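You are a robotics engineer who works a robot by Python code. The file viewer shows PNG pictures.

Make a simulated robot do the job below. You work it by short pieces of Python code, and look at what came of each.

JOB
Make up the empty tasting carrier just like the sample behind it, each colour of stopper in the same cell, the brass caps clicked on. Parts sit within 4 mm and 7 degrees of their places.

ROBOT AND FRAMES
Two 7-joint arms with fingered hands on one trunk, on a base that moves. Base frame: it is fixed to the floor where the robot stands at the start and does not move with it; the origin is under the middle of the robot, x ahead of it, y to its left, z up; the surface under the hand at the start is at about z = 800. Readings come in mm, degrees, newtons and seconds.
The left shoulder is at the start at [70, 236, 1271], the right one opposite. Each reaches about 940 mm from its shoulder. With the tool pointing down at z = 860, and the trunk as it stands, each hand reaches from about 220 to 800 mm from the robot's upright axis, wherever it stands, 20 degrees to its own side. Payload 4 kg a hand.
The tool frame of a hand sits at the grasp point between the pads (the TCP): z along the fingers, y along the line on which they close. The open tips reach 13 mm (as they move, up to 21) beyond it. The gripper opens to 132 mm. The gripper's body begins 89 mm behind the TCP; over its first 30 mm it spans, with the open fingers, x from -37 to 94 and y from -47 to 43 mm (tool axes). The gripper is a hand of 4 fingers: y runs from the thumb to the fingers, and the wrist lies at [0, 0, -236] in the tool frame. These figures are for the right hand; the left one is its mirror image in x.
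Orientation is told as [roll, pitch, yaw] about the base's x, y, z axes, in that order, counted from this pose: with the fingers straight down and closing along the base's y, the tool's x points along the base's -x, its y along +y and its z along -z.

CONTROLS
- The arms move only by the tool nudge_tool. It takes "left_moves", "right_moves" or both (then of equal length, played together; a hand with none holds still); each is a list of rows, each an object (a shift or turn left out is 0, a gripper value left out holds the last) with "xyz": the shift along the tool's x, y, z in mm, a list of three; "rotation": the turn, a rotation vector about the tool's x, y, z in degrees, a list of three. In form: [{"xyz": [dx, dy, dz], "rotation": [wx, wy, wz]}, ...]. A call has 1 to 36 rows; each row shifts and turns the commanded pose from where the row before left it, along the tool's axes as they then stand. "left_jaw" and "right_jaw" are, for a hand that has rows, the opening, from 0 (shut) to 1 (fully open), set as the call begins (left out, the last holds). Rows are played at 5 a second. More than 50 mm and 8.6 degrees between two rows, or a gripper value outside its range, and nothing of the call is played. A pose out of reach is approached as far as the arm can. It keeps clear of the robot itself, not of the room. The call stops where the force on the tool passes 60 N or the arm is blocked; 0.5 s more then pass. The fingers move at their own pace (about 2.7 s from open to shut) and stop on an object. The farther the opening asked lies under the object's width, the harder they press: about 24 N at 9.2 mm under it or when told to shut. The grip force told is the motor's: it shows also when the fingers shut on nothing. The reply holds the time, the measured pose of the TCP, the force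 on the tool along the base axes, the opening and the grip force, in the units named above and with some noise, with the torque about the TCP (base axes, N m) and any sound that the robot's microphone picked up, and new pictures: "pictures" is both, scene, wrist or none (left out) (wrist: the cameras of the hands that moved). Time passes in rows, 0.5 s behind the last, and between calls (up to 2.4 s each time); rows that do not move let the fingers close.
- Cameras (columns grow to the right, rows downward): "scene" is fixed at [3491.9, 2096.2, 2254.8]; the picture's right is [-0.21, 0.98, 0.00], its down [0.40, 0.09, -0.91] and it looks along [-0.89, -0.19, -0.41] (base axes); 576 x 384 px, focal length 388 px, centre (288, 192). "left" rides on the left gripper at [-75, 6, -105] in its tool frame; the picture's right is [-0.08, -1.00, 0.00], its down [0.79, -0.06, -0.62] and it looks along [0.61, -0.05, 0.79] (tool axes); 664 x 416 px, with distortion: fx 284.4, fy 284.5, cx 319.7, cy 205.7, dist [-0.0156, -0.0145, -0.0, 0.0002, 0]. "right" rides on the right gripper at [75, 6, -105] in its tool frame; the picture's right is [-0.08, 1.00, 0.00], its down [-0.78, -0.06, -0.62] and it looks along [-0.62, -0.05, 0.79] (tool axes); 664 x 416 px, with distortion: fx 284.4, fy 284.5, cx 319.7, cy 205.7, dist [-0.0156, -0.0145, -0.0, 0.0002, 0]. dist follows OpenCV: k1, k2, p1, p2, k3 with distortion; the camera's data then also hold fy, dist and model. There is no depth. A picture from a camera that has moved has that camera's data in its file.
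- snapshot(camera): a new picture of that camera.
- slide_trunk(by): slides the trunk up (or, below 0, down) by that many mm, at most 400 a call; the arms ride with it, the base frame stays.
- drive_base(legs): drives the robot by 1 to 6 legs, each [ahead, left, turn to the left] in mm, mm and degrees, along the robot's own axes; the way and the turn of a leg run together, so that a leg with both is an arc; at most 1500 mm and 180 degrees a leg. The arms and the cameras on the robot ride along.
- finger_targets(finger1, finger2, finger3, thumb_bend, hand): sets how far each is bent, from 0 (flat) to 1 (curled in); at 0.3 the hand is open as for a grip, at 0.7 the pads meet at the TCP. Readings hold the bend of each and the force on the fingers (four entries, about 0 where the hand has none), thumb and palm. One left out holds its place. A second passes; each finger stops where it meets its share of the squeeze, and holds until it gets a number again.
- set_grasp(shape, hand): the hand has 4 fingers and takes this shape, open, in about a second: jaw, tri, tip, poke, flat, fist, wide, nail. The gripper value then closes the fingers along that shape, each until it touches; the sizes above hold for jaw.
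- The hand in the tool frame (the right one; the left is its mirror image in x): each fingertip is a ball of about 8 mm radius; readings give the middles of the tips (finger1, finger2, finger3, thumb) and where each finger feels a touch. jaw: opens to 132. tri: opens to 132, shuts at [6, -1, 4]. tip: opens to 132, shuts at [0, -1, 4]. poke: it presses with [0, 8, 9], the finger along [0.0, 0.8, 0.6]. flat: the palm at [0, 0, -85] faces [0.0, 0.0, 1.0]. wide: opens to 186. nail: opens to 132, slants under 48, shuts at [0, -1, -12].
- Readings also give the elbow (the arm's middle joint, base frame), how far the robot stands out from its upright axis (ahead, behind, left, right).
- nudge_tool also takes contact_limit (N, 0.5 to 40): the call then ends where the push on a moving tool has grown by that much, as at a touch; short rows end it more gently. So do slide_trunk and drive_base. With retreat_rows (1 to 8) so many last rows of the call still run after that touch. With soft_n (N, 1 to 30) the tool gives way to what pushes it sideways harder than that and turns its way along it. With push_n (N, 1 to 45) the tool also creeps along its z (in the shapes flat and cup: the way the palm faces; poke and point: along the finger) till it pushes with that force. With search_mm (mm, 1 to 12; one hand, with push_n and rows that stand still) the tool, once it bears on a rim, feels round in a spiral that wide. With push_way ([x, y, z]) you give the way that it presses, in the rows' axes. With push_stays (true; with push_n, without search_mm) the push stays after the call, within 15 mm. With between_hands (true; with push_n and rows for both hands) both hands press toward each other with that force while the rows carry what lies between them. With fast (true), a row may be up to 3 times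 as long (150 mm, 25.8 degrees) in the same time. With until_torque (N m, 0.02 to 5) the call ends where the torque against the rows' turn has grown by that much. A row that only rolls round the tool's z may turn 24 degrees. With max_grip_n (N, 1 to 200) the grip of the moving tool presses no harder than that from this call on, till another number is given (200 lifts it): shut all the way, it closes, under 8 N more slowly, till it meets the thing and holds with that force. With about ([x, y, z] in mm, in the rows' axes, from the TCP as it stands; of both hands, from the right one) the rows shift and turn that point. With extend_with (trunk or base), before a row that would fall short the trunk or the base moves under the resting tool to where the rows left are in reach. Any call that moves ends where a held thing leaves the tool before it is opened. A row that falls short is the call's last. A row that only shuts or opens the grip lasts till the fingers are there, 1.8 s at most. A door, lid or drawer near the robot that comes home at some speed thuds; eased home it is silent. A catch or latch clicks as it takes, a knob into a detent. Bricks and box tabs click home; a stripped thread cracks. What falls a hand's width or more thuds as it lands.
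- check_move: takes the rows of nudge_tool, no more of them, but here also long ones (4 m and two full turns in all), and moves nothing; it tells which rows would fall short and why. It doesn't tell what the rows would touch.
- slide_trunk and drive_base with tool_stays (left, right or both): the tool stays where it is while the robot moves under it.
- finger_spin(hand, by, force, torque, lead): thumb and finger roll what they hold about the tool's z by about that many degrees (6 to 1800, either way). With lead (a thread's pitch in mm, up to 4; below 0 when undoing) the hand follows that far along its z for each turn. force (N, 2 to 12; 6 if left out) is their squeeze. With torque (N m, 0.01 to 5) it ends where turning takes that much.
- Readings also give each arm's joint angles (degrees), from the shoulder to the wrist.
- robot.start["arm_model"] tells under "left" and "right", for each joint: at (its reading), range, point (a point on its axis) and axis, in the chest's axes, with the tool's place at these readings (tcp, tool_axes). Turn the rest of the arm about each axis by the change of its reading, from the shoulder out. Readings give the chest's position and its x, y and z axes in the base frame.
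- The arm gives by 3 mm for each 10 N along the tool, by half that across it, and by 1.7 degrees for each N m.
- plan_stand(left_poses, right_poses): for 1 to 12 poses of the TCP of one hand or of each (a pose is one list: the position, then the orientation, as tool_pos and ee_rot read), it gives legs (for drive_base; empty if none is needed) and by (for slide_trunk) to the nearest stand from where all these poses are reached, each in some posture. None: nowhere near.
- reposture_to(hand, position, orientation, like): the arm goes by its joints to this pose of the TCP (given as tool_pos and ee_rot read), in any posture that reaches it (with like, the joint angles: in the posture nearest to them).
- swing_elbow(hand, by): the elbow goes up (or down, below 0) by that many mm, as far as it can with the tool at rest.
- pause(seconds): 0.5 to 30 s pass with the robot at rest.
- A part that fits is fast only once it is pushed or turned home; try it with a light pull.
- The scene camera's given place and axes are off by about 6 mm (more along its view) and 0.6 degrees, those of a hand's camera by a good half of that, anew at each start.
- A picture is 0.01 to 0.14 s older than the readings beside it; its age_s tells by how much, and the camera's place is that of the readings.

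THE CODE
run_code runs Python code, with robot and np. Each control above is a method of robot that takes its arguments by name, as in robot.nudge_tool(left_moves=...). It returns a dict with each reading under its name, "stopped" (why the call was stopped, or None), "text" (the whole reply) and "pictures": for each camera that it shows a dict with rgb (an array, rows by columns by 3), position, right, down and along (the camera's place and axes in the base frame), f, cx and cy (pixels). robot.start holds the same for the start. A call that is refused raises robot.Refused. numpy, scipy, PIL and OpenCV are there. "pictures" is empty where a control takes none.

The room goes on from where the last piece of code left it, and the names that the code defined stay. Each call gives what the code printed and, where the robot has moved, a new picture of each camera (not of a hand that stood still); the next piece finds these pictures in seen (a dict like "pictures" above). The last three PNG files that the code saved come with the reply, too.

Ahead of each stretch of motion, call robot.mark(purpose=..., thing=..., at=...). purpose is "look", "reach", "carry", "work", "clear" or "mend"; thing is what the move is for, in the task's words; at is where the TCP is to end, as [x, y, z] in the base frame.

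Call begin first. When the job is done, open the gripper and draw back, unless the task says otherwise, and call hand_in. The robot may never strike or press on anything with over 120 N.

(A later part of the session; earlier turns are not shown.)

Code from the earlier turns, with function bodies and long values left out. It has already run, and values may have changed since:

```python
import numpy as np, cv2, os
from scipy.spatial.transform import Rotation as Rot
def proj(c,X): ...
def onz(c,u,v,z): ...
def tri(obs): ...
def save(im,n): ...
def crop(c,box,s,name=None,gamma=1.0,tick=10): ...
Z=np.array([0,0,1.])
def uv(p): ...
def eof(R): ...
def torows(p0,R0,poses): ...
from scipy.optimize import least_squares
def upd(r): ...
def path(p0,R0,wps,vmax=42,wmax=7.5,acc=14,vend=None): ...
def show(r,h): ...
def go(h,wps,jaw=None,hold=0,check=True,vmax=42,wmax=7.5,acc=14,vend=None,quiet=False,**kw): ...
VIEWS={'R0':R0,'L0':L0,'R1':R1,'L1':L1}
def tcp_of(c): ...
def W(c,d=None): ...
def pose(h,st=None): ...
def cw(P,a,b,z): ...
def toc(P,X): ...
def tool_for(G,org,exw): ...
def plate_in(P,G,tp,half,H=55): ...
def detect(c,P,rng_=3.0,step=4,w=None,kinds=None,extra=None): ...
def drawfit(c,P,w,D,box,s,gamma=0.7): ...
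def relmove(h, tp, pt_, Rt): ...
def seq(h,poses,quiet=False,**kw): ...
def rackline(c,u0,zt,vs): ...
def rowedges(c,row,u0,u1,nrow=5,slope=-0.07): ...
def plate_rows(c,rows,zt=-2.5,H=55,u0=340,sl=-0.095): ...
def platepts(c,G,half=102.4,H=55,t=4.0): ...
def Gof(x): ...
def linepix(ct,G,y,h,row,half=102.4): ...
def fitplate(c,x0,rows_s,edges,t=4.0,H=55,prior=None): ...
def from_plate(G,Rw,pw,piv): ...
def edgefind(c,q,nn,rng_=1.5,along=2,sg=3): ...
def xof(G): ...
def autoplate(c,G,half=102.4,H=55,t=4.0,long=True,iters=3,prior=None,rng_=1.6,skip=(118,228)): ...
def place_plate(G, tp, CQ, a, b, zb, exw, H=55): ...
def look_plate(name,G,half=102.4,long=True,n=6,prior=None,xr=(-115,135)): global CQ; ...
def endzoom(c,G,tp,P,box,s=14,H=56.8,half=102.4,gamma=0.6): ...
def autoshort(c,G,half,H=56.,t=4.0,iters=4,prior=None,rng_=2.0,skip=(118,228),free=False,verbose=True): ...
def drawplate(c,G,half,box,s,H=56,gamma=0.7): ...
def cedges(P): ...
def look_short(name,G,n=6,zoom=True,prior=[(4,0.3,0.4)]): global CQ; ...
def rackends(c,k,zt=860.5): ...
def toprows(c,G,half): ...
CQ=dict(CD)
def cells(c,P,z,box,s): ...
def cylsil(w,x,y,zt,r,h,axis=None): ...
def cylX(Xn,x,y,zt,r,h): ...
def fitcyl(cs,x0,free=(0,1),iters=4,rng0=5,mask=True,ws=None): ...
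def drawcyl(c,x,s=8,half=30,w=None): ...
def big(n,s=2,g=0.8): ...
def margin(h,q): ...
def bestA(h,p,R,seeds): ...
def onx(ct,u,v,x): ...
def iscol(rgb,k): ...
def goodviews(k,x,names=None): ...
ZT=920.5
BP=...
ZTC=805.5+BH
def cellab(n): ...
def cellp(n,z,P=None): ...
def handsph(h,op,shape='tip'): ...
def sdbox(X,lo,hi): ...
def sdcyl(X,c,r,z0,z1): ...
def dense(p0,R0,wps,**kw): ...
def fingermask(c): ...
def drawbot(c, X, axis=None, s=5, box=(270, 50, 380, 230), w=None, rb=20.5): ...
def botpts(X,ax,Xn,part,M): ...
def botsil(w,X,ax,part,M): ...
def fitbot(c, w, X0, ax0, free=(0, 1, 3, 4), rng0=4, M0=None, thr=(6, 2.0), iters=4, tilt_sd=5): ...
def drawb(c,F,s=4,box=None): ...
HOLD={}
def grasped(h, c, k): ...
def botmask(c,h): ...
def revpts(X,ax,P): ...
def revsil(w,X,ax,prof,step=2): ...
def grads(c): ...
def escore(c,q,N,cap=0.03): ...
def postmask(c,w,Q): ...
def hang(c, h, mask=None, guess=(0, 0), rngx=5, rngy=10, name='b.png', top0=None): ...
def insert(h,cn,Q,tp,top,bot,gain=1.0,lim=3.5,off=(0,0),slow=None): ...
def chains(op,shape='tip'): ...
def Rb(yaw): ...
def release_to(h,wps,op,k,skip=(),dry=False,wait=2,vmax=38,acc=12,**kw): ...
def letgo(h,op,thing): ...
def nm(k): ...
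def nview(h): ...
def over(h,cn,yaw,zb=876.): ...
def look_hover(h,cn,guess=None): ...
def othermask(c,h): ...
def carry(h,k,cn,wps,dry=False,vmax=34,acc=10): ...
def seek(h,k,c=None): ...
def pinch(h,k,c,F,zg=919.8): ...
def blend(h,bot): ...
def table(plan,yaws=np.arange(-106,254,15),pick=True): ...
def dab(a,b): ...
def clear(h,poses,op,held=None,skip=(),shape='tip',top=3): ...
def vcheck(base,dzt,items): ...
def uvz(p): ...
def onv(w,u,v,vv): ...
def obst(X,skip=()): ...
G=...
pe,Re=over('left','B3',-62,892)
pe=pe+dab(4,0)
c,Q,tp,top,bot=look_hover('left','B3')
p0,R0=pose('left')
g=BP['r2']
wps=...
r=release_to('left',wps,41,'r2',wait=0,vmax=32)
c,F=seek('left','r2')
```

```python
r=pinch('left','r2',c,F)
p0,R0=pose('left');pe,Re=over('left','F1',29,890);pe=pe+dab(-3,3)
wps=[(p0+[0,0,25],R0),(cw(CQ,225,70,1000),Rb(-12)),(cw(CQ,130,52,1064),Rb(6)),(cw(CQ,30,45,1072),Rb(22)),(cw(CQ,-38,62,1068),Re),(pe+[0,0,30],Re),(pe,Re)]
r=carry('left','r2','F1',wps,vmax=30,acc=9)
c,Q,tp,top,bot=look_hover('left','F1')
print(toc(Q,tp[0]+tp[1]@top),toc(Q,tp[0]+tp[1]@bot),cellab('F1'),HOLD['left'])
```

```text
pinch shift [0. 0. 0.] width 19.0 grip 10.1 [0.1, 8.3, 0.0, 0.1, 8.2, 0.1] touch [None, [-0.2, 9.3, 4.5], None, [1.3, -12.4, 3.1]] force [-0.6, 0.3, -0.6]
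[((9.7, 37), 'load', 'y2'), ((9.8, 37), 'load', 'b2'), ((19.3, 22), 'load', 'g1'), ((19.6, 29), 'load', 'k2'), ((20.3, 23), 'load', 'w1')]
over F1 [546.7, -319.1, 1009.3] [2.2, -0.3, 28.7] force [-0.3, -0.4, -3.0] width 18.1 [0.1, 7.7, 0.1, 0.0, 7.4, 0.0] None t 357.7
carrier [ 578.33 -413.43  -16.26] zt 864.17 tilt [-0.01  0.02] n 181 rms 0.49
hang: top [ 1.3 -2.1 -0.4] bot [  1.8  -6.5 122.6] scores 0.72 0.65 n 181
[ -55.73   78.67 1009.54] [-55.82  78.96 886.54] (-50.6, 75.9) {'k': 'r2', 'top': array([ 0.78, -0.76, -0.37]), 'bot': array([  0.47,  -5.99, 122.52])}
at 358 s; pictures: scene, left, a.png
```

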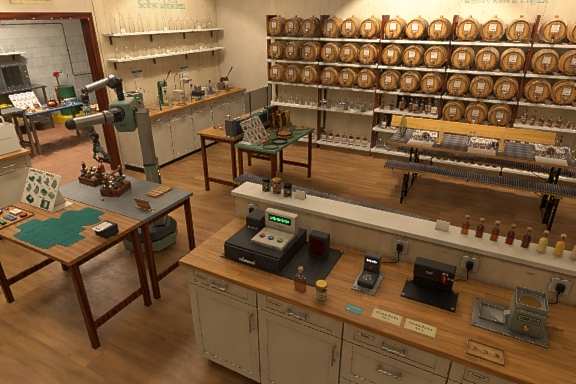

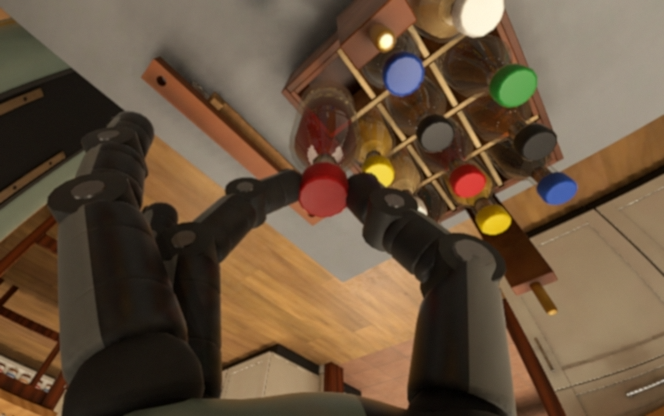

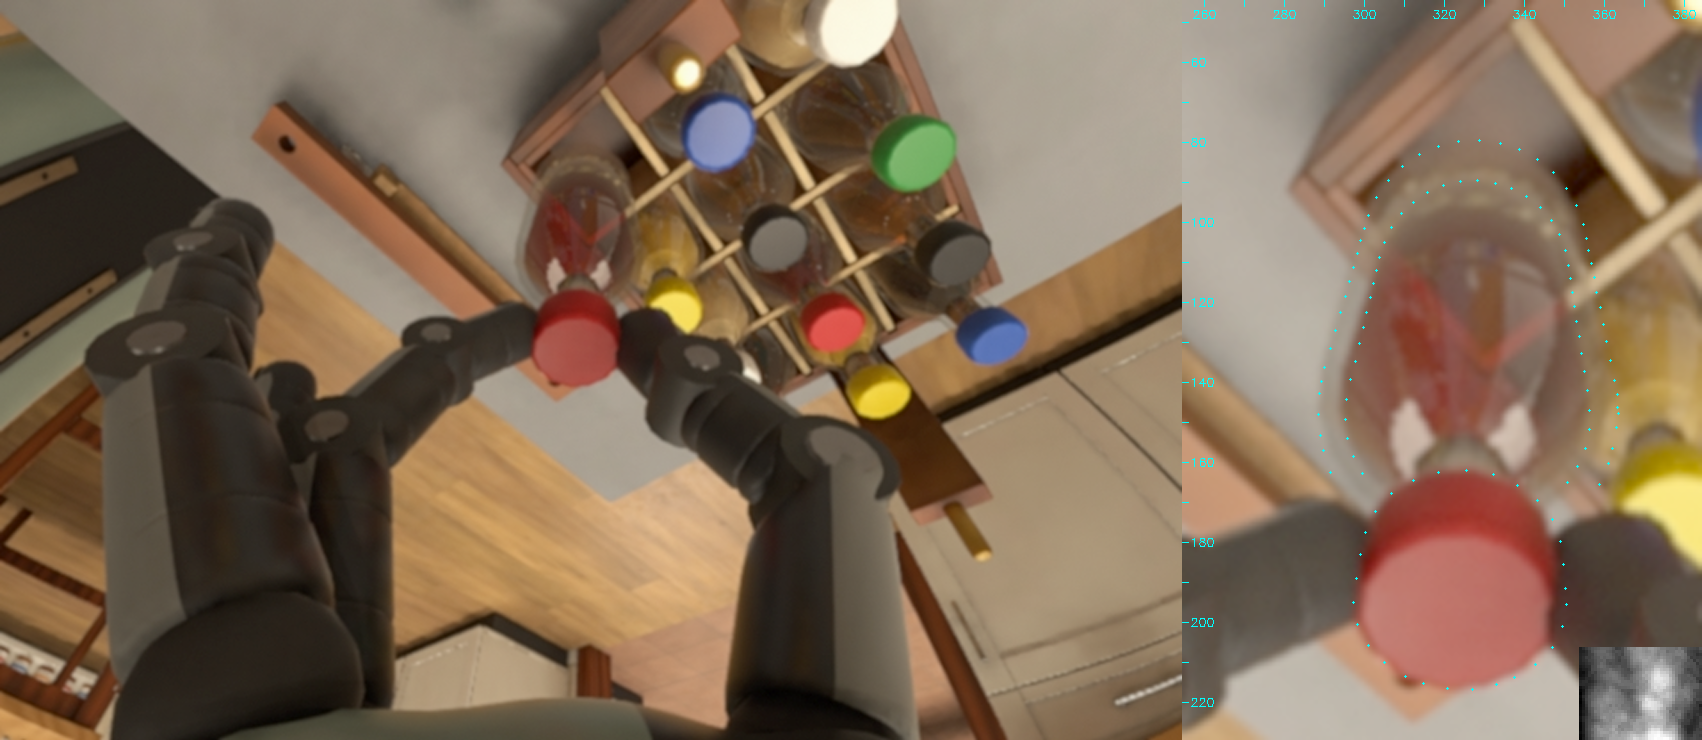

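```python
r=insert('left','F1',Q,tp,top,np.array([1.7,-6.3,122.6]))
c=nview('left');save(big(c),'a.png');print(c['name'])
```

```text
top [ -55.7   78.7 1009.5] bot [-55.9  79.1 886.5] cell [-50.6  75.9] turn [-0.2 -0.   0. ]
t=362.3; stopped=None; tool_pos=[552.2, -322.8, 929.6]; ee_rot=[1.9, -0.1, 28.9]; contact_force=[0.4, 0.3, -0.2]; torque=[0.0, 0.01, -0.01]; grip_width=17.8; grasp_force=10.3; finger forces=[0.0, 7.9, 0.0, 0.1, 8.0, 0.0]; fingertips=[[-23.0, 76.7, 4.2], [-0.1, 15.2, 4.8], [22.8, 77.8, 4.1], [-0.3, -18.3, 3.2]]; joint angles=[78.6, 29.4, -123.7, 121.6, -59.8, -26.7, 3.9] uv [ 619.78 -158.09]
  >> ["left joints allow a turn about the tool's z of: [180.0, -170.0]"]
rows 21 foot above floor 0.1 [None, [-0.3, 9.2, 5.3], None, [1.0, -11.8, 2.5]]
L89
at 362 s; pictures: scene, left, a.png
```

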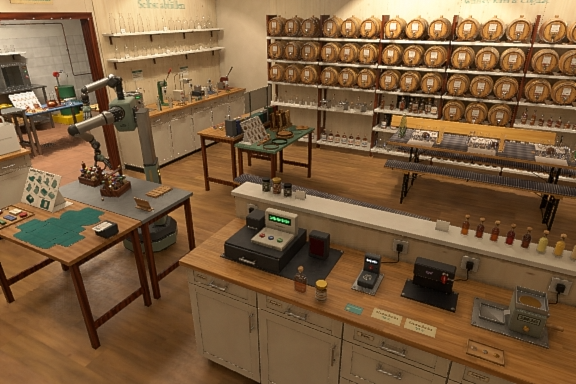

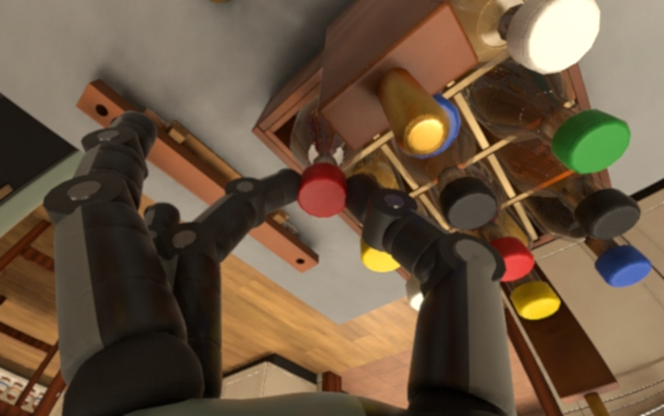

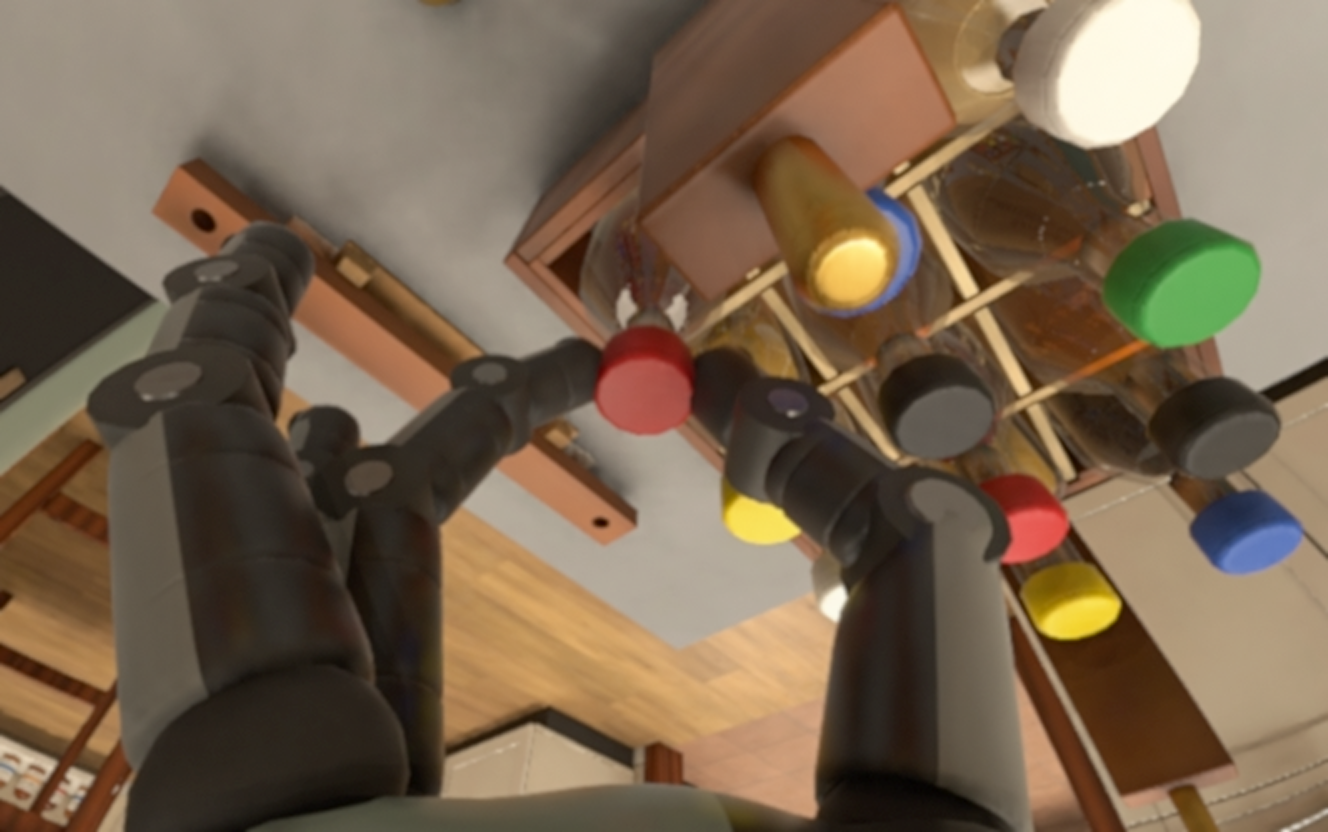

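```python
BP['r2']=cellp('F1',ZTC)
for n in list(VIEWS)[-36:]:
    cc=VIEWS[n];p,R=tcp_of(cc);print(n,p.round(0),round(eof(R)[2]),end=' | ')
save(np.hstack([crop(VIEWS['L64'],(200,200,300,360),6,None,0.7),crop(VIEWS['L56'],(90,50,210,260),4,None,0.7)[:960] if False else cv2.resize(crop(VIEWS['L56'],(90,50,210,260),5,None,0.7),(549,960))]),'a.png')
save(crop(VIEWS['L89'],(60,60,340,290),5,None,0.7),'b.png')
save(crop(VIEWS['L78'],(300,160,460,300),7,None,0.7),'c.png')
```

```text
L54 [ 549. -457.  871.] 163 | L55 [ 549. -457.  871.] 163 | L56 [ 654. -238. 1020.] 70 | L57 [ 658. -238.  922.] 72 | L58 [ 654. -239.  919.] 72 | L59 [ 600. -343.  999.] 74 | L60 [ 599. -342.  927.] 74 | L61 [ 777. -316.  920.] 94 | L62 [ 507. -475.  998.] 104 | L63 [ 509. -469.  928.] 104 | L64 [519. -58. 917.] 89 | L65 [ 523. -422.  997.] 79 | L66 [512.  46. 919.] 86 | L67 [ 536. -370.  999.] 76 | L68 [610. 137. 918.] 36 | L69 [ 586. -391. 1008.] 33 | L70 [ 607. -397. 1035.] 30 | L71 [ 502. -548. 1035.] -11 | L72 [ 752. -500.  921.] -22 | L73 [ 574. -440. 1002.] -60 | L74 [ 718. -582.  921.] -47 | L75 [ 635. -402. 1000.] -44 | L76 [ 805. -602.  971.] -72 | L77 [ 805. -602.  922.] -72 | L78 [ 560. -483. 1016.] -78 | L79 [ 557. -487.  927.] -78 | L80 [ 907. -209.  959.] -34 | L81 [ 909. -203.  919.] -34 | L82 [ 650. -355. 1002.] -62 | L83 [ 883. -299.  920.] -34 | L84 [ 607. -499. 1001.] -16 | L85 [ 834. -483.  918.] -74 | L86 [ 623. -454. 1013.] -62 | L87 [ 857. -412.  919.] -20 | L88 [ 547. -320. 1009.] 29 | L89 [ 551. -325.  929.] 29 |
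at 362 s; pictures: a.png, b.png, c.png
```

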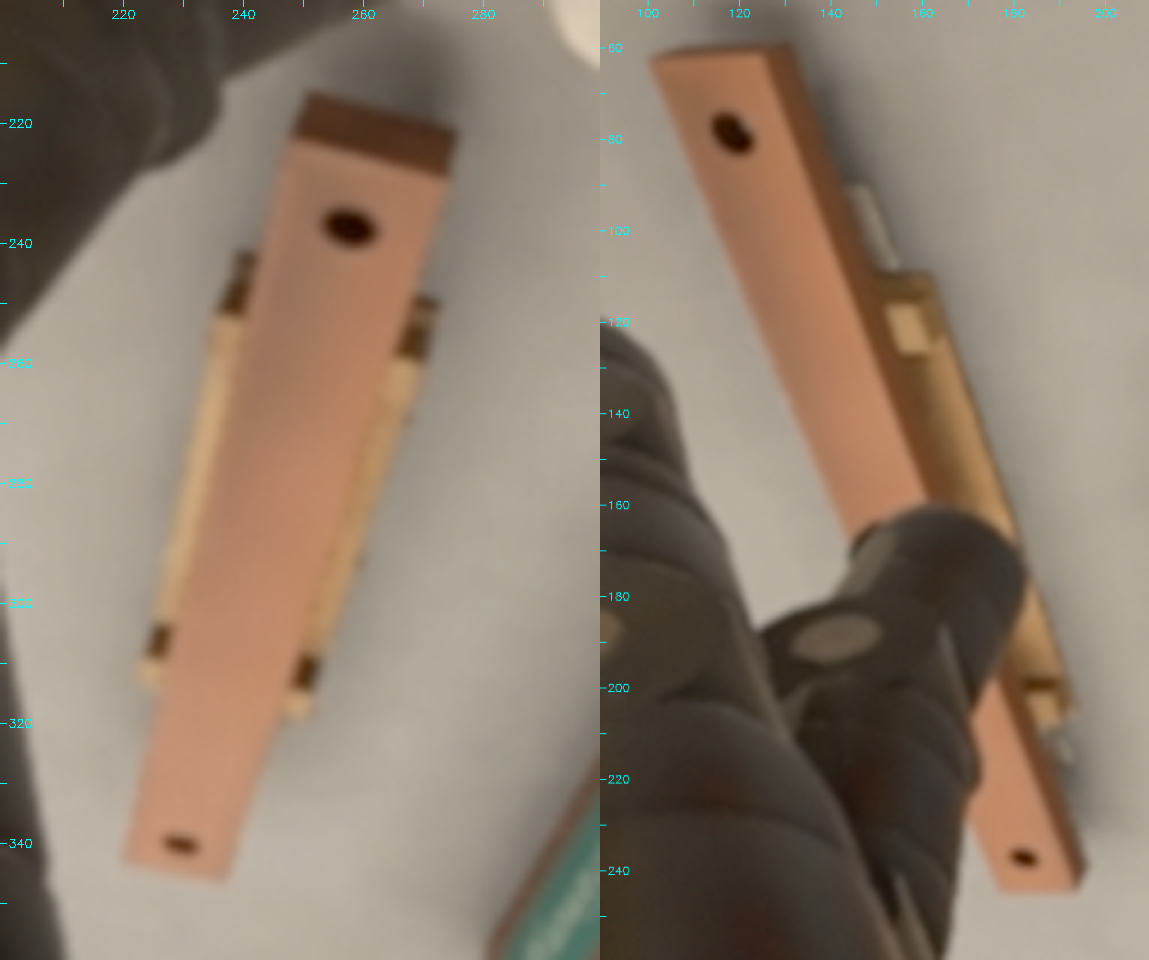

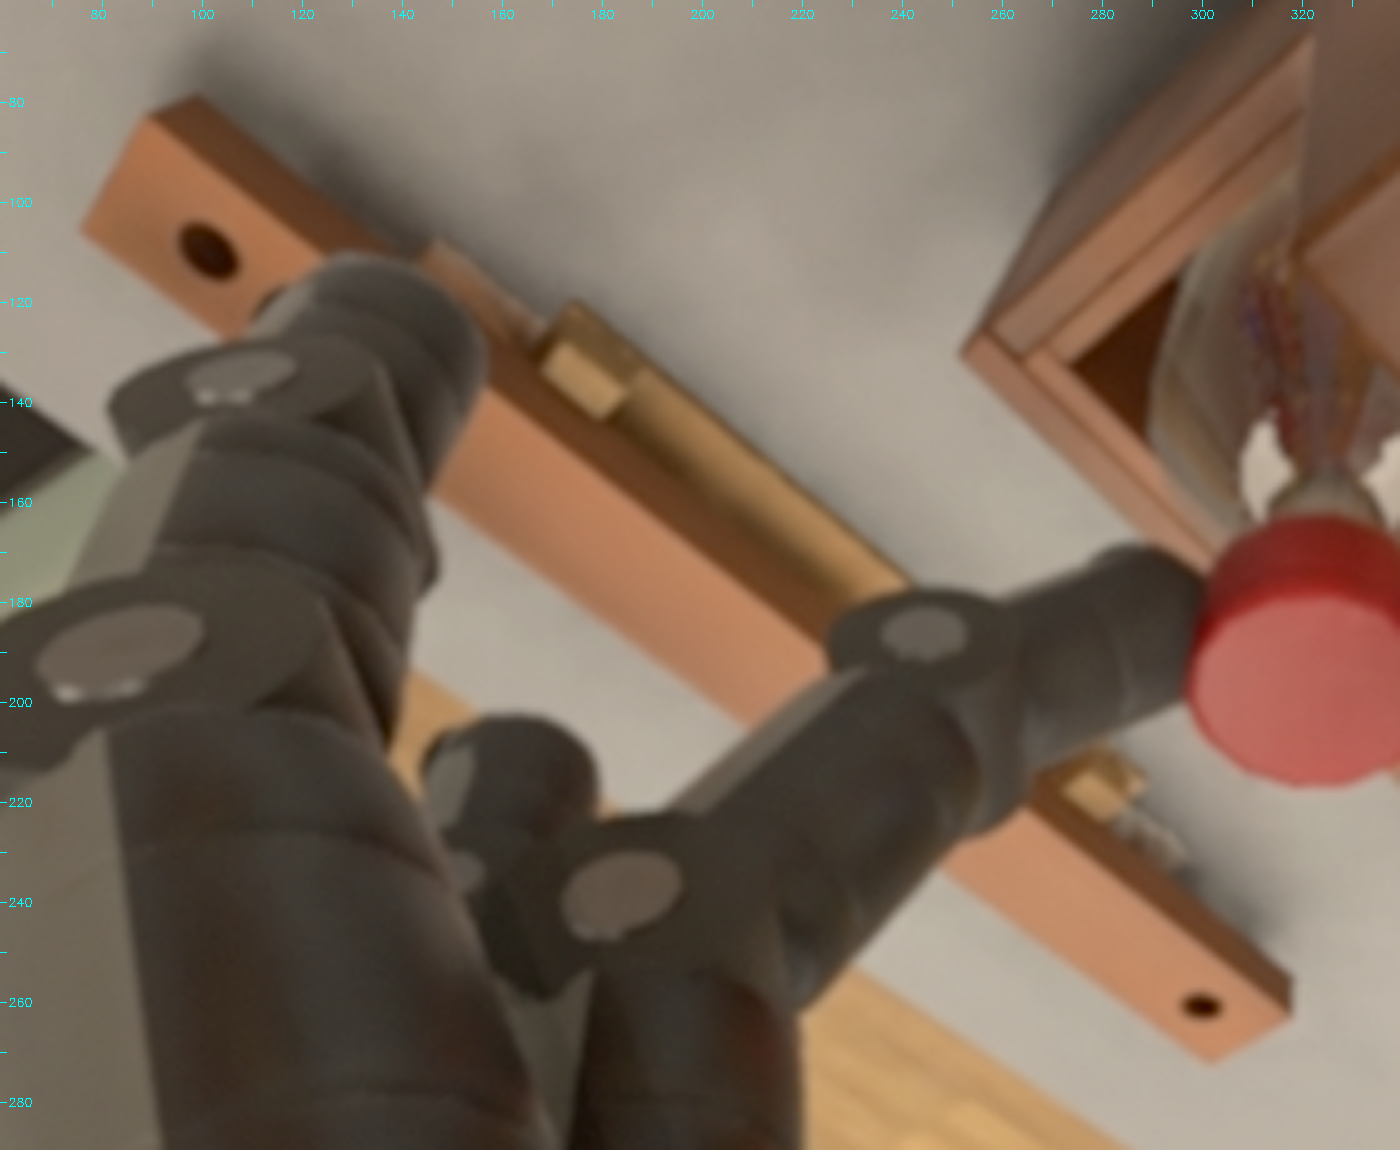

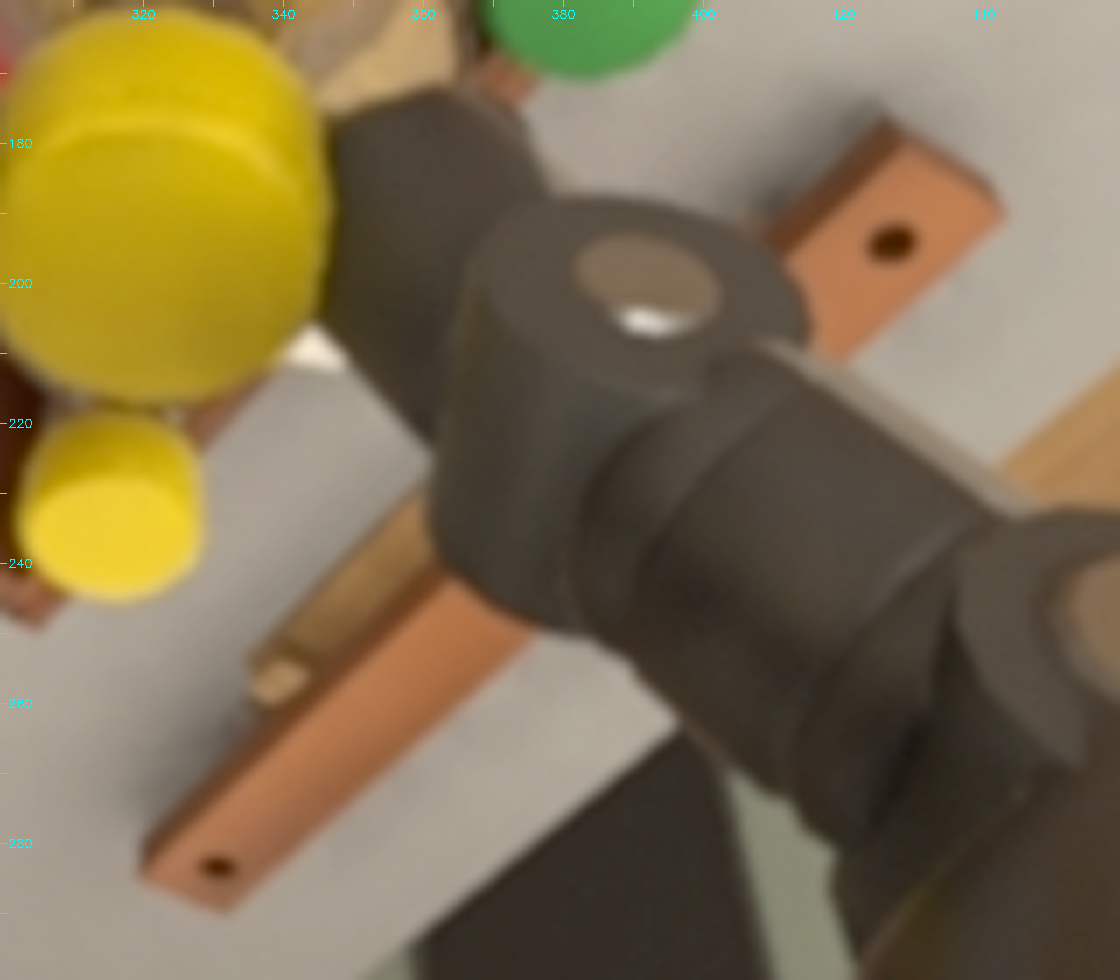

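```python
HB=dict(L=125.,W=13.,T=12.,D=110.3,r=4.3)
def barframe(x): return x[:3],Rot.from_euler('ZYX',[x[3],x[4],x[5]],degrees=True).as_matrix()   # local x along the bar, z up, origin on top
def barsamples(cam,M,step=5):
    # cam: camera position in the bar's frame. returns unit coords (sL,sW,sT,sD,cr,sr), tangent, kind
    out=[]
    ts=np.arange(-0.96,0.97,step/M['L']);ws=np.linspace(-.75,.75,4)
    for s in(1,-1):
        for t in ts:
            out.append(((t,s,0,0,0,0),(1,0,0)))
            if s*cam[1]>M['W']+15: out.append(((t,s,1,0,0,0),(1,0,0)))
        for t in ws:
            out.append(((s,t,0,0,0,0),(0,1,0)))
            if s*cam[0]>M['L']+15: out.append(((s,t,1,0,0,0),(0,1,0)))
        for a in np.linspace(0,2*np.pi,14,endpoint=False): out.append(((0,0,0,s,np.cos(a),np.sin(a)),(-np.sin(a),np.cos(a),0)))
    return np.array([o[0] for o in out],float),np.array([o[1] for o in out],float)
def barloc(S,M): return np.c_[S[:,0]*M['L']+S[:,3]*M['D']+S[:,4]*M['r'],S[:,1]*M['W']+S[:,5]*M['r'],-S[:,2]*M['T']]
def bardetect(c,w,x,M,mask,rng_):
    o,Rm=barframe(x);S,Tn=barsamples(Rm.T@(np.array(w['position'])-o),M);X=o+barloc(S,M)@Rm.T
    q=proj(w,X);q2=proj(w,X+Tn@Rm.T*0.5);out=[]
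    for s,a,b in zip(S,q,q2):
        if not(5<a[0]<658 and 5<a[1]<410) or mask[int(a[1]),int(a[0])]: continue
        d=(b-a)/np.linalg.norm(b-a);nn=np.array([-d[1],d[0]]);hole=s[3]!=0
        k,st=edgefind(c,a,nn,min(rng_,2.0) if hole else rng_,0 if hole else 1,2.5)
        if k is not None and st>5: out.append((s,a+k*nn,nn))
    return out
def fitbar(cs,x0,M0,freeM=(),free=(0,1,2,3),ws=None,masks=None,camsd=0.8,rngs=(3.5,2.5,1.6,1.6),prior=None):
    ws0=ws or [W(c) for c in cs];x=np.array(x0,float);M=dict(M0);free=list(free);n=len(cs);dc=np.zeros((n,3))
    masks=masks or [fingermask(c) for c in cs]
    def un(v):
        xx=x.copy();xx[free]=v[:len(free)];MM_=dict(M);MM_.update(zip(freeM,v[len(free):len(free)+len(freeM)]))
        d=v[len(free)+len(freeM):].reshape(n,3) if camsd else dc;return xx,MM_,d
    for rg_ in rngs:
        Ds=[bardetect(c,dict(w,position=np.array(w['position'])+d),x,M,m,rg_) for c,w,d,m in zip(cs,ws0,dc,masks)]
        Ds=[tuple(np.array([e[i] for e in D]) for i in range(3)) if D else None for D in Ds]
        def res(v):
            xx,MM_,d=un(v);o,Rm=barframe(xx);out=[]
            for w,D,dd in zip(ws0,Ds,d):
                if D is not None: out.append(((proj(w,o-dd+barloc(D[0],MM_)@Rm.T)-D[1])*D[2]).sum(1)/0.4)
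            if camsd: out.append(d.ravel()/camsd*2)
            if prior is not None: out.append((xx-prior[0])/prior[1]*2)
            return np.concatenate(out)
        f=least_squares(res,np.r_[x[free],[M[k] for k in freeM],dc.ravel() if camsd else []],loss='soft_l1');x,M,dc=un(f.x)
    return x,M,dc,Ds,round(float(np.median(abs(f.fun))*0.4),2)
def drawbar(c,w,x,M,box,s,D=None):
    im=crop(c,box,s,None,0.7);o,Rm=barframe(x);S,_=barsamples(Rm.T@(np.array(w['position'])-o),M,2)
    for e in proj(w,o+barloc(S,M)@Rm.T): cv2.circle(im,tuple(((e-box[:2]+.5)*s).astype(int).tolist()),1,(0,255,255),-1)
    if D is not None:
        for e in D[1]: cv2.circle(im,tuple(((e-box[:2]+.5)*s).astype(int).tolist()),1,(255,0,255),-1)
    return im
hl,e=tri([(W(VIEWS['L64']),257.8,237.2),(W(VIEWS['L56']),118.5,78.7),(W(VIEWS['L89']),101.3,109.7),(W(VIEWS['L78']),330.7,283.2)]);print(hl,e)
hr,e=tri([(W(VIEWS['L64']),229.5,340.2),(W(VIEWS['L56']),182,237),(W(VIEWS['L89']),299.8,260.7),(W(VIEWS['L78']),426.7,194.2)]);print(hr,e,np.linalg.norm(hl-hr))
d=hl-hr;x0=np.r_[(hl+hr)/2,np.degrees(np.arctan2(d[1],d[0])),0,0]
names=['L56','L57','L59','L64','L65','L66','L67','L69','L70','L71','L73','L78','L88','L89']
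xb,HB,dc,Ds,med=fitbar([VIEWS[n] for n in names],x0,HB,freeM=('L','W','T','D','r'))
print(xb.round(2),{k:round(v,2) for k,v in HB.items()},med,[0 if D is None else len(D[0]) for D in Ds]);print(dc.round(1).tolist())
i=names.index('L89');save(drawbar(VIEWS['L89'],dict(W(VIEWS['L89']),position=W(VIEWS['L89'])['position']+dc[i]),xb,HB,(60,60,340,290),4,Ds[i]),'a.png')
```

```text
[ 460.12 -180.17  824.94] [[-0.9, 0.6], [0.5, -0.0], [-1.1, -0.9], [0.0, -0.3]]
[ 401.3  -391.88  825.14] [[-0.3, 0.5], [0.5, -0.0], [-0.4, -0.9], [0.5, 0.1]] 219.72863956645855
[ 430.88 -286.66  824.45   74.43    0.      0.  ] {'L': np.float64(126.12), 'W': np.float64(12.92), 'T': np.float64(12.19), 'D': np.float64(110.26), 'r': np.float64(4.32)} 0.13 [112, 33, 74, 127, 57, 116, 89, 99, 105, 98, 112, 123, 118, 106]
[[0.8, -0.3, -0.3], [-0.4, -0.9, 0.2], [-0.3, 1.1, 0.1], [-0.3, -0.0, 0.3], [-1.0, 0.3, -0.0], [0.2, -0.5, -0.1], [-0.1, 0.4, -0.1], [0.3, 0.7, 0.3], [0.3, 1.3, 0.4], [0.7, -0.3, -0.4], [-0.8, -0.6, 0.2], [0.1, -1.4, -0.3], [-0.1, -0.0, 0.0], [1.0, 0.5, -0.3]]
at 362 s; pictures: a.png
```

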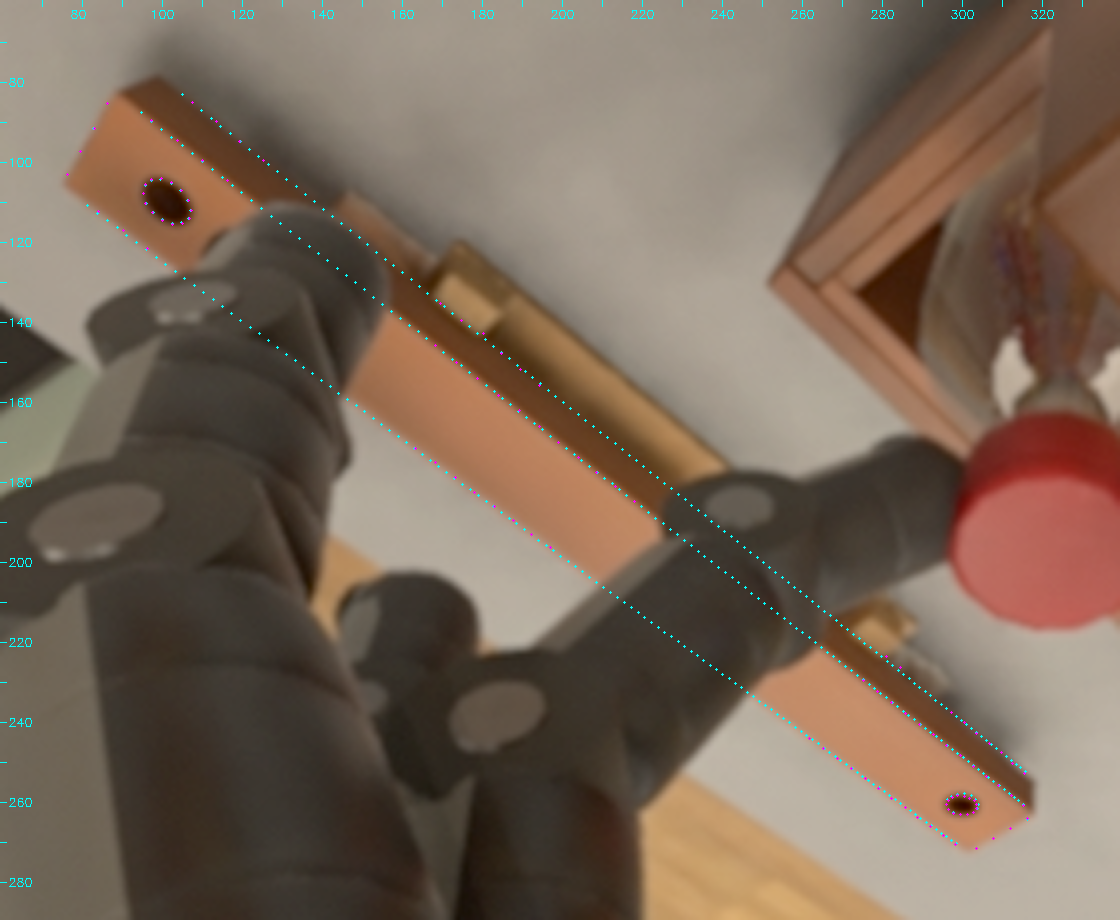

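```python
o,Rm=barframe(xb)
w=W(VIEWS['L89'])
print('block L',[(Rm.T@(onz(w,u,v,812.3)-o)).round(1) for u,v in((172,127.5),(185.5,137.5),(180.5,143),(168,133.5))])
print('block R',[(Rm.T@(onz(w,u,v,812.3)-o)).round(1) for u,v in((277,214),(286.5,220.5),(282,224),(273,217.5))])
print('plate',[(Rm.T@(onz(w,u,v,802)-o)).round(1) for u,v in((175,120.5),(240,176))])
ims=[]
for n,s in(('L89',1),('L60',1),('L79',-1),('L73',-1),('L70',1)):
    c=VIEWS[n];w=W(c);X=cw(CQ,0,s*110.3,993);q=proj(w,(X-[0,0,12])).astype(int);dep=(X-w['position'])@w['along'];hw=int(19*284/dep)
    ims.append(cv2.resize(crop(c,(max(q[0]-hw,0),max(q[1]-hw,0),q[0]+hw,q[1]+hw),6,None,0.7),(360,360)))
a=np.hstack(ims)
ims=[]
for n,uvp in(('L57',(217,113)),('L64',(370,262)),('L80',(210,150)),('L83',(111,187)),('L0',(548,86))):
    c=VIEWS[n];hw=16 if n!='L0' else 30
    ims.append(cv2.resize(crop(c,(uvp[0]-hw,uvp[1]-hw,uvp[0]+hw,uvp[1]+hw),12,None,0.7),(360,360)))
save(np.vstack([a,np.hstack(ims)]),'a.png')
```

```text
block L [array([ 65.6, -19.7, -12.1]), array([ 53.1, -20.6, -12.1]), array([ 53.2, -12.8, -12.1]), array([ 65.1, -12.3, -12.1])]
block R [array([-54.9, -19.1, -12.1]), array([-67.3, -20.3, -12.1]), array([-67.6, -13.3, -12.1]), array([-55.5, -12.6, -12.1])]
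plate [array([ 68.1, -20. , -22.4]), array([ -4. , -18.9, -22.4])]
at 362 s; pictures: a.png
```

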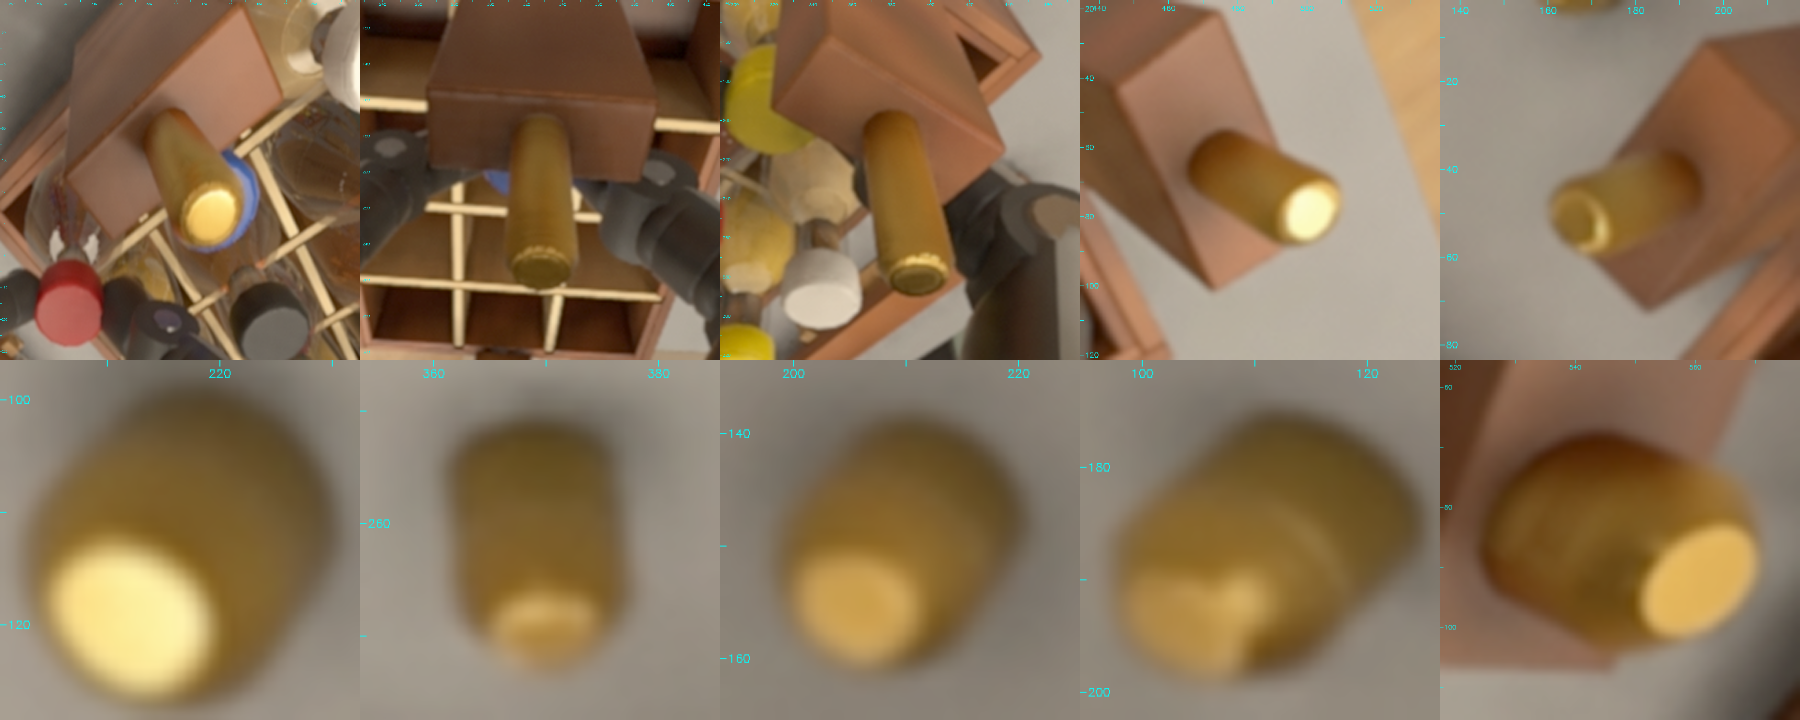

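```python
for s,ns in((1,('L89','L60','L70','L59','L88')),(-1,('L79','L73','L78','L86','L71'))):
    for n in ns:
        c=VIEWS[n];X=cw(CQ,0,s*110.3,992)
        try:
            f=fitcyl([c],[*X,3.5,22.5],free=(0,1),rng0=6,mask=False);f=fitcyl([c],f[0],free=(0,1,3,4),rng0=2.5,mask=False);print(n,toc(CQ,f[0][:3]).round(1),f[0][3:].round(2),f[1:])
        except Exception as e: print(n,e)
GX=76.
o,Rm=barframe(xb);gp=o+Rm@[GX,0,0.3];Rg=Rb(xb[3]);print(gp,uv(gp))
p0,R0=pose('left')
wps=[(p0+[0,0,22],R0),(cw(CQ,-100,102,962),Rb(44)),(np.r_[gp[:2]+[14,-10],935],Rb(70))]
release_to('left',wps,38,None,dry=True)
ps=path(p0,R0,wps,34,7.5,12)+[(np.r_[gp[:2],z],Rg) for z in(900,860,825)]
pe=cw(CQ,0,GX,1012);w2=[(gp+[0,0,25],Rg),(cw(CQ,-150,112,915),Rg),(cw(CQ,-95,84,990),Rb(74)),(cw(CQ,-35,GX,1022),Rb(73.6)),(pe,Rb(73.6))]
ps+=path(gp,Rg,w2,34,7.5,12)
print(len(ps),robot.check_move(left_moves=torows(p0,R0,ps))['text'])
print(clear('left',[ps[len(path(p0,R0,wps,34,7.5,12))-1]],132,shape='jaw'))
```

```text
L89 [ -0.5 110.5 992. ] [ 3.66 26.69] ([61], 0.14)
L60 [ -0.3 111.8 992. ] [ 3.71 20.95] ([60], 0.23)
L70 [ -0.8 108.9 992. ] [ 3.94 23.43] ([56], 0.12)
L59 [ -0.4 113.7 992. ] [3.83e+00 1.13e+09] ([19], 0.55)
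L88 [  0.9 110.1 992. ] [ 3.38 23.17] ([39], 0.29)
L79 [   0.7 -110.7  992. ] [ 3.94 20.05] ([77], 0.28)
L73 [   0.4 -109.5  992. ] [ 3.89 22.03] ([67], 0.07)
L78 [  -0.7 -109.4  992. ] [ 3.8  23.37] ([62], 0.14)
L86 [  -2. -110.  992.] [ 3.87 23.05] ([70], 0.07)
L71 [  -1.3 -110.6  992. ] [ 3.84 24.03] ([47], 0.29)
[ 451.28 -213.45  824.75] [492.63 -80.79]
[((8.4, 0), 'hand', 'r2'), ((15.7, 0), 'hand', 'y2'), ((16.1, 0), 'hand', 'b2'), ((21.9, 0), 'hand', 'k2')]
rows 11
24 every row is in reach
left fingertips at the last pose, as now bent (base frame): [[533.0, -295.0, 1010.0], [587.0, -334.0, 1006.0], [520.0, -339.0, 1010.0], [619.0, -343.0, 1007.0]]
[((55.3, 0), 'hand', 'r2'), ((65.2, 0), 'hand', 'Cbox'), ((65.5, 0), 'hand', 'Cpost+1')]
at 362 s; pictures: scene
```

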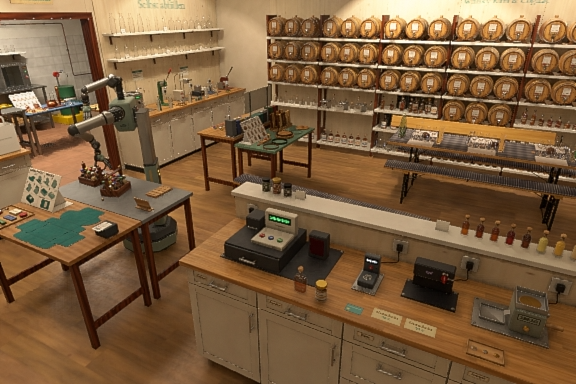

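```python
letgo('left',38,nm('r2'))
robot.mark(purpose='reach',thing='handle bar',at=[float(x) for x in gp])
wps=[(p0+[0,0,22],R0),(cw(CQ,-100,102,960),Rb(44)),(np.r_[gp[:2]+[6,-4],925],Rb(73))]
r=release_to('left',wps,38,None,wait=0,vmax=32)
r=upd(robot.set_grasp(shape='jaw',hand='left'));show(r,'left')
c=nview('left');save(big(c),'a.png')
x1,_,_,Ds,med=fitbar([c],xb,HB,free=(0,1,3),camsd=0);print(x1.round(2),med,len(Ds[0][0]))
```

```text
let go: width 36.9 force [-0.2, 1.0, 0.1] fingers [0.0, 0.1, 0.0, 0.0, 0.0, 0.0] t 364.0
[((8.1, 0), 'hand', 'r2'), ((14.8, 0), 'hand', 'b2'), ((17.0, 0), 'hand', 'y2'), ((21.5, 0), 'hand', 'k2')]
t=366.3; stopped=None; tool_pos=[455.3, -217.8, 923.7]; ee_rot=[2.3, -0.2, 73.0]; contact_force=[0.7, 0.4, 0.6]; torque=[-0.01, 0.0, 0.01]; grip_width=37.6; grasp_force=0.0; finger forces=[0.0, 0.0, 0.1, 0.1, 0.0, 0.0]; fingertips=[[-22.8, 99.9, -9.9], [-0.4, 27.1, 6.2], [23.6, 100.7, -10.2], [0.8, -29.3, 3.5]]; joint angles=[66.2, 15.1, -125.0, 131.0, -70.4, -43.4, 75.1] uv [497.7  -83.87]
  >> ["left joints allow a turn about the tool's z of: [250.0, -100.0]"]
  rows 9 err [-1.98 -0.35 -1.3 ]
t=367.2; stopped=None; tool_pos=[454.8, -217.3, 923.8]; ee_rot=[2.3, -0.2, 72.7]; contact_force=[0.8, 0.5, 0.2]; torque=[0.02, 0.0, -0.02]; grip_width=131.0; grasp_force=0.1; finger forces=[0.1, 0.0, 0.0, 0.0, 0.0, 0.0]; fingertips=[[-23.8, 73.5, 4.9], [-0.4, 71.4, 6.5], [22.7, 74.8, 4.6], [-0.6, -72.9, 5.0]]; joint angles=[66.2, 15.0, -125.0, 131.1, -70.5, -43.5, 75.2] uv [497.08 -83.52]
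[ 430.72 -288.12  824.45   74.5     0.      0.  ] 0.33 131
at 367 s; pictures: scene, left, a.png
```

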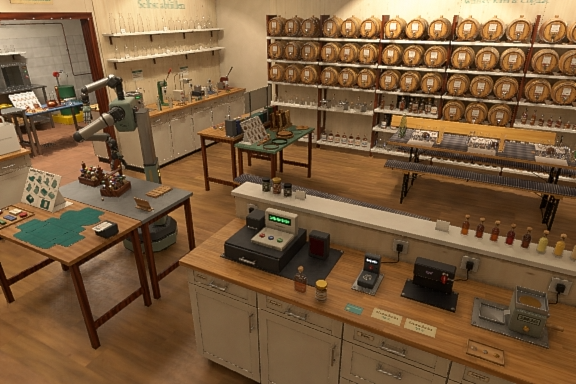

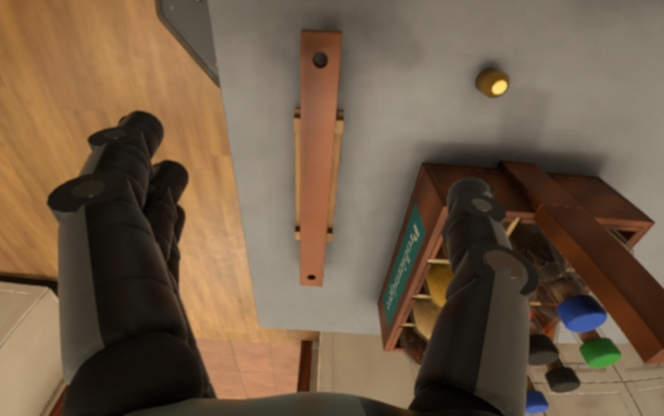

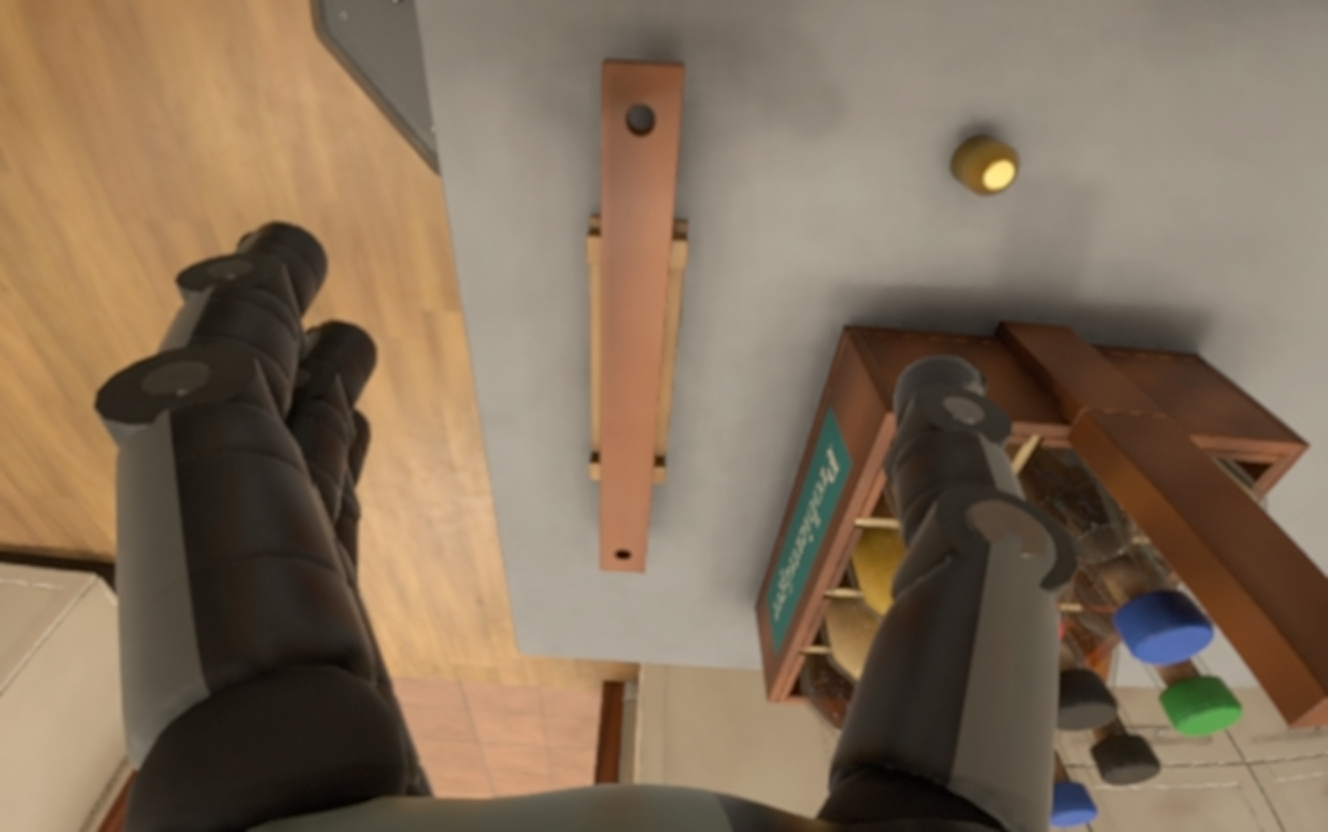

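```python
o,Rm=barframe(x1);Rg=Rb(x1[3]);gp=o+Rm@[GX,0,0]+[0,0,2.0]-Rg@np.array([0,-1.,0])
r=go('left',[(np.r_[gp[:2],880],Rg),(gp,Rg)],jaw=44/132,vmax=16,acc=6,hold=1)
c=nview('left')
x2,_,_,Ds,med=fitbar([c],x1,HB,free=(0,1,2,3),camsd=0,rngs=(6,4,2.5,1.6));print(x2.round(2),med,len(Ds[0][0]))
def intool(c,x):
    p,R=tcp_of(c);o,Rm=barframe(x);return R.T@(o-p),R.T@Rm
ot,Rt_=intool(c,x2);print('grip point in tool',(ot+Rt_@[GX,0,0]).round(1),'axis',Rt_[:,0].round(4),'up',Rt_[:,2].round(3))
save(drawbar(c,W(c),x2,HB,(200,20,440,400),3,Ds[0]),'a.png')
```

```text
t=369.5; stopped=None; tool_pos=[449.4, -213.4, 827.1]; ee_rot=[2.0, 0.4, 74.6]; contact_force=[0.3, -0.5, -0.5]; torque=[-0.01, 0.0, 0.0]; grip_width=45.0; grasp_force=1.0; finger forces=[0.1, 0.0, 0.0, 0.0, 0.0, 0.0]; fingertips=[[-23.4, 29.4, 4.5], [-0.6, 29.1, 4.9], [23.0, 29.3, 5.8], [0.6, -33.2, 4.8]]; joint angles=[54.6, 18.8, -127.9, 114.5, -52.6, -49.4, 51.5] uv [490.81 -81.26]
  >> ["left joints allow a turn about the tool's z of: [230.0, -340.0]"]
  rows 9 err [-0.67  1.22  0.61]
[ 431.2  -286.39  825.39   74.55    0.      0.  ] 0.31 132
grip point in tool [-0.6 -1.6  1. ] axis [-1.   -0.   -0.01] up [ 0.01  0.04 -1.  ]
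at 369 s; pictures: scene, left, a.png
```

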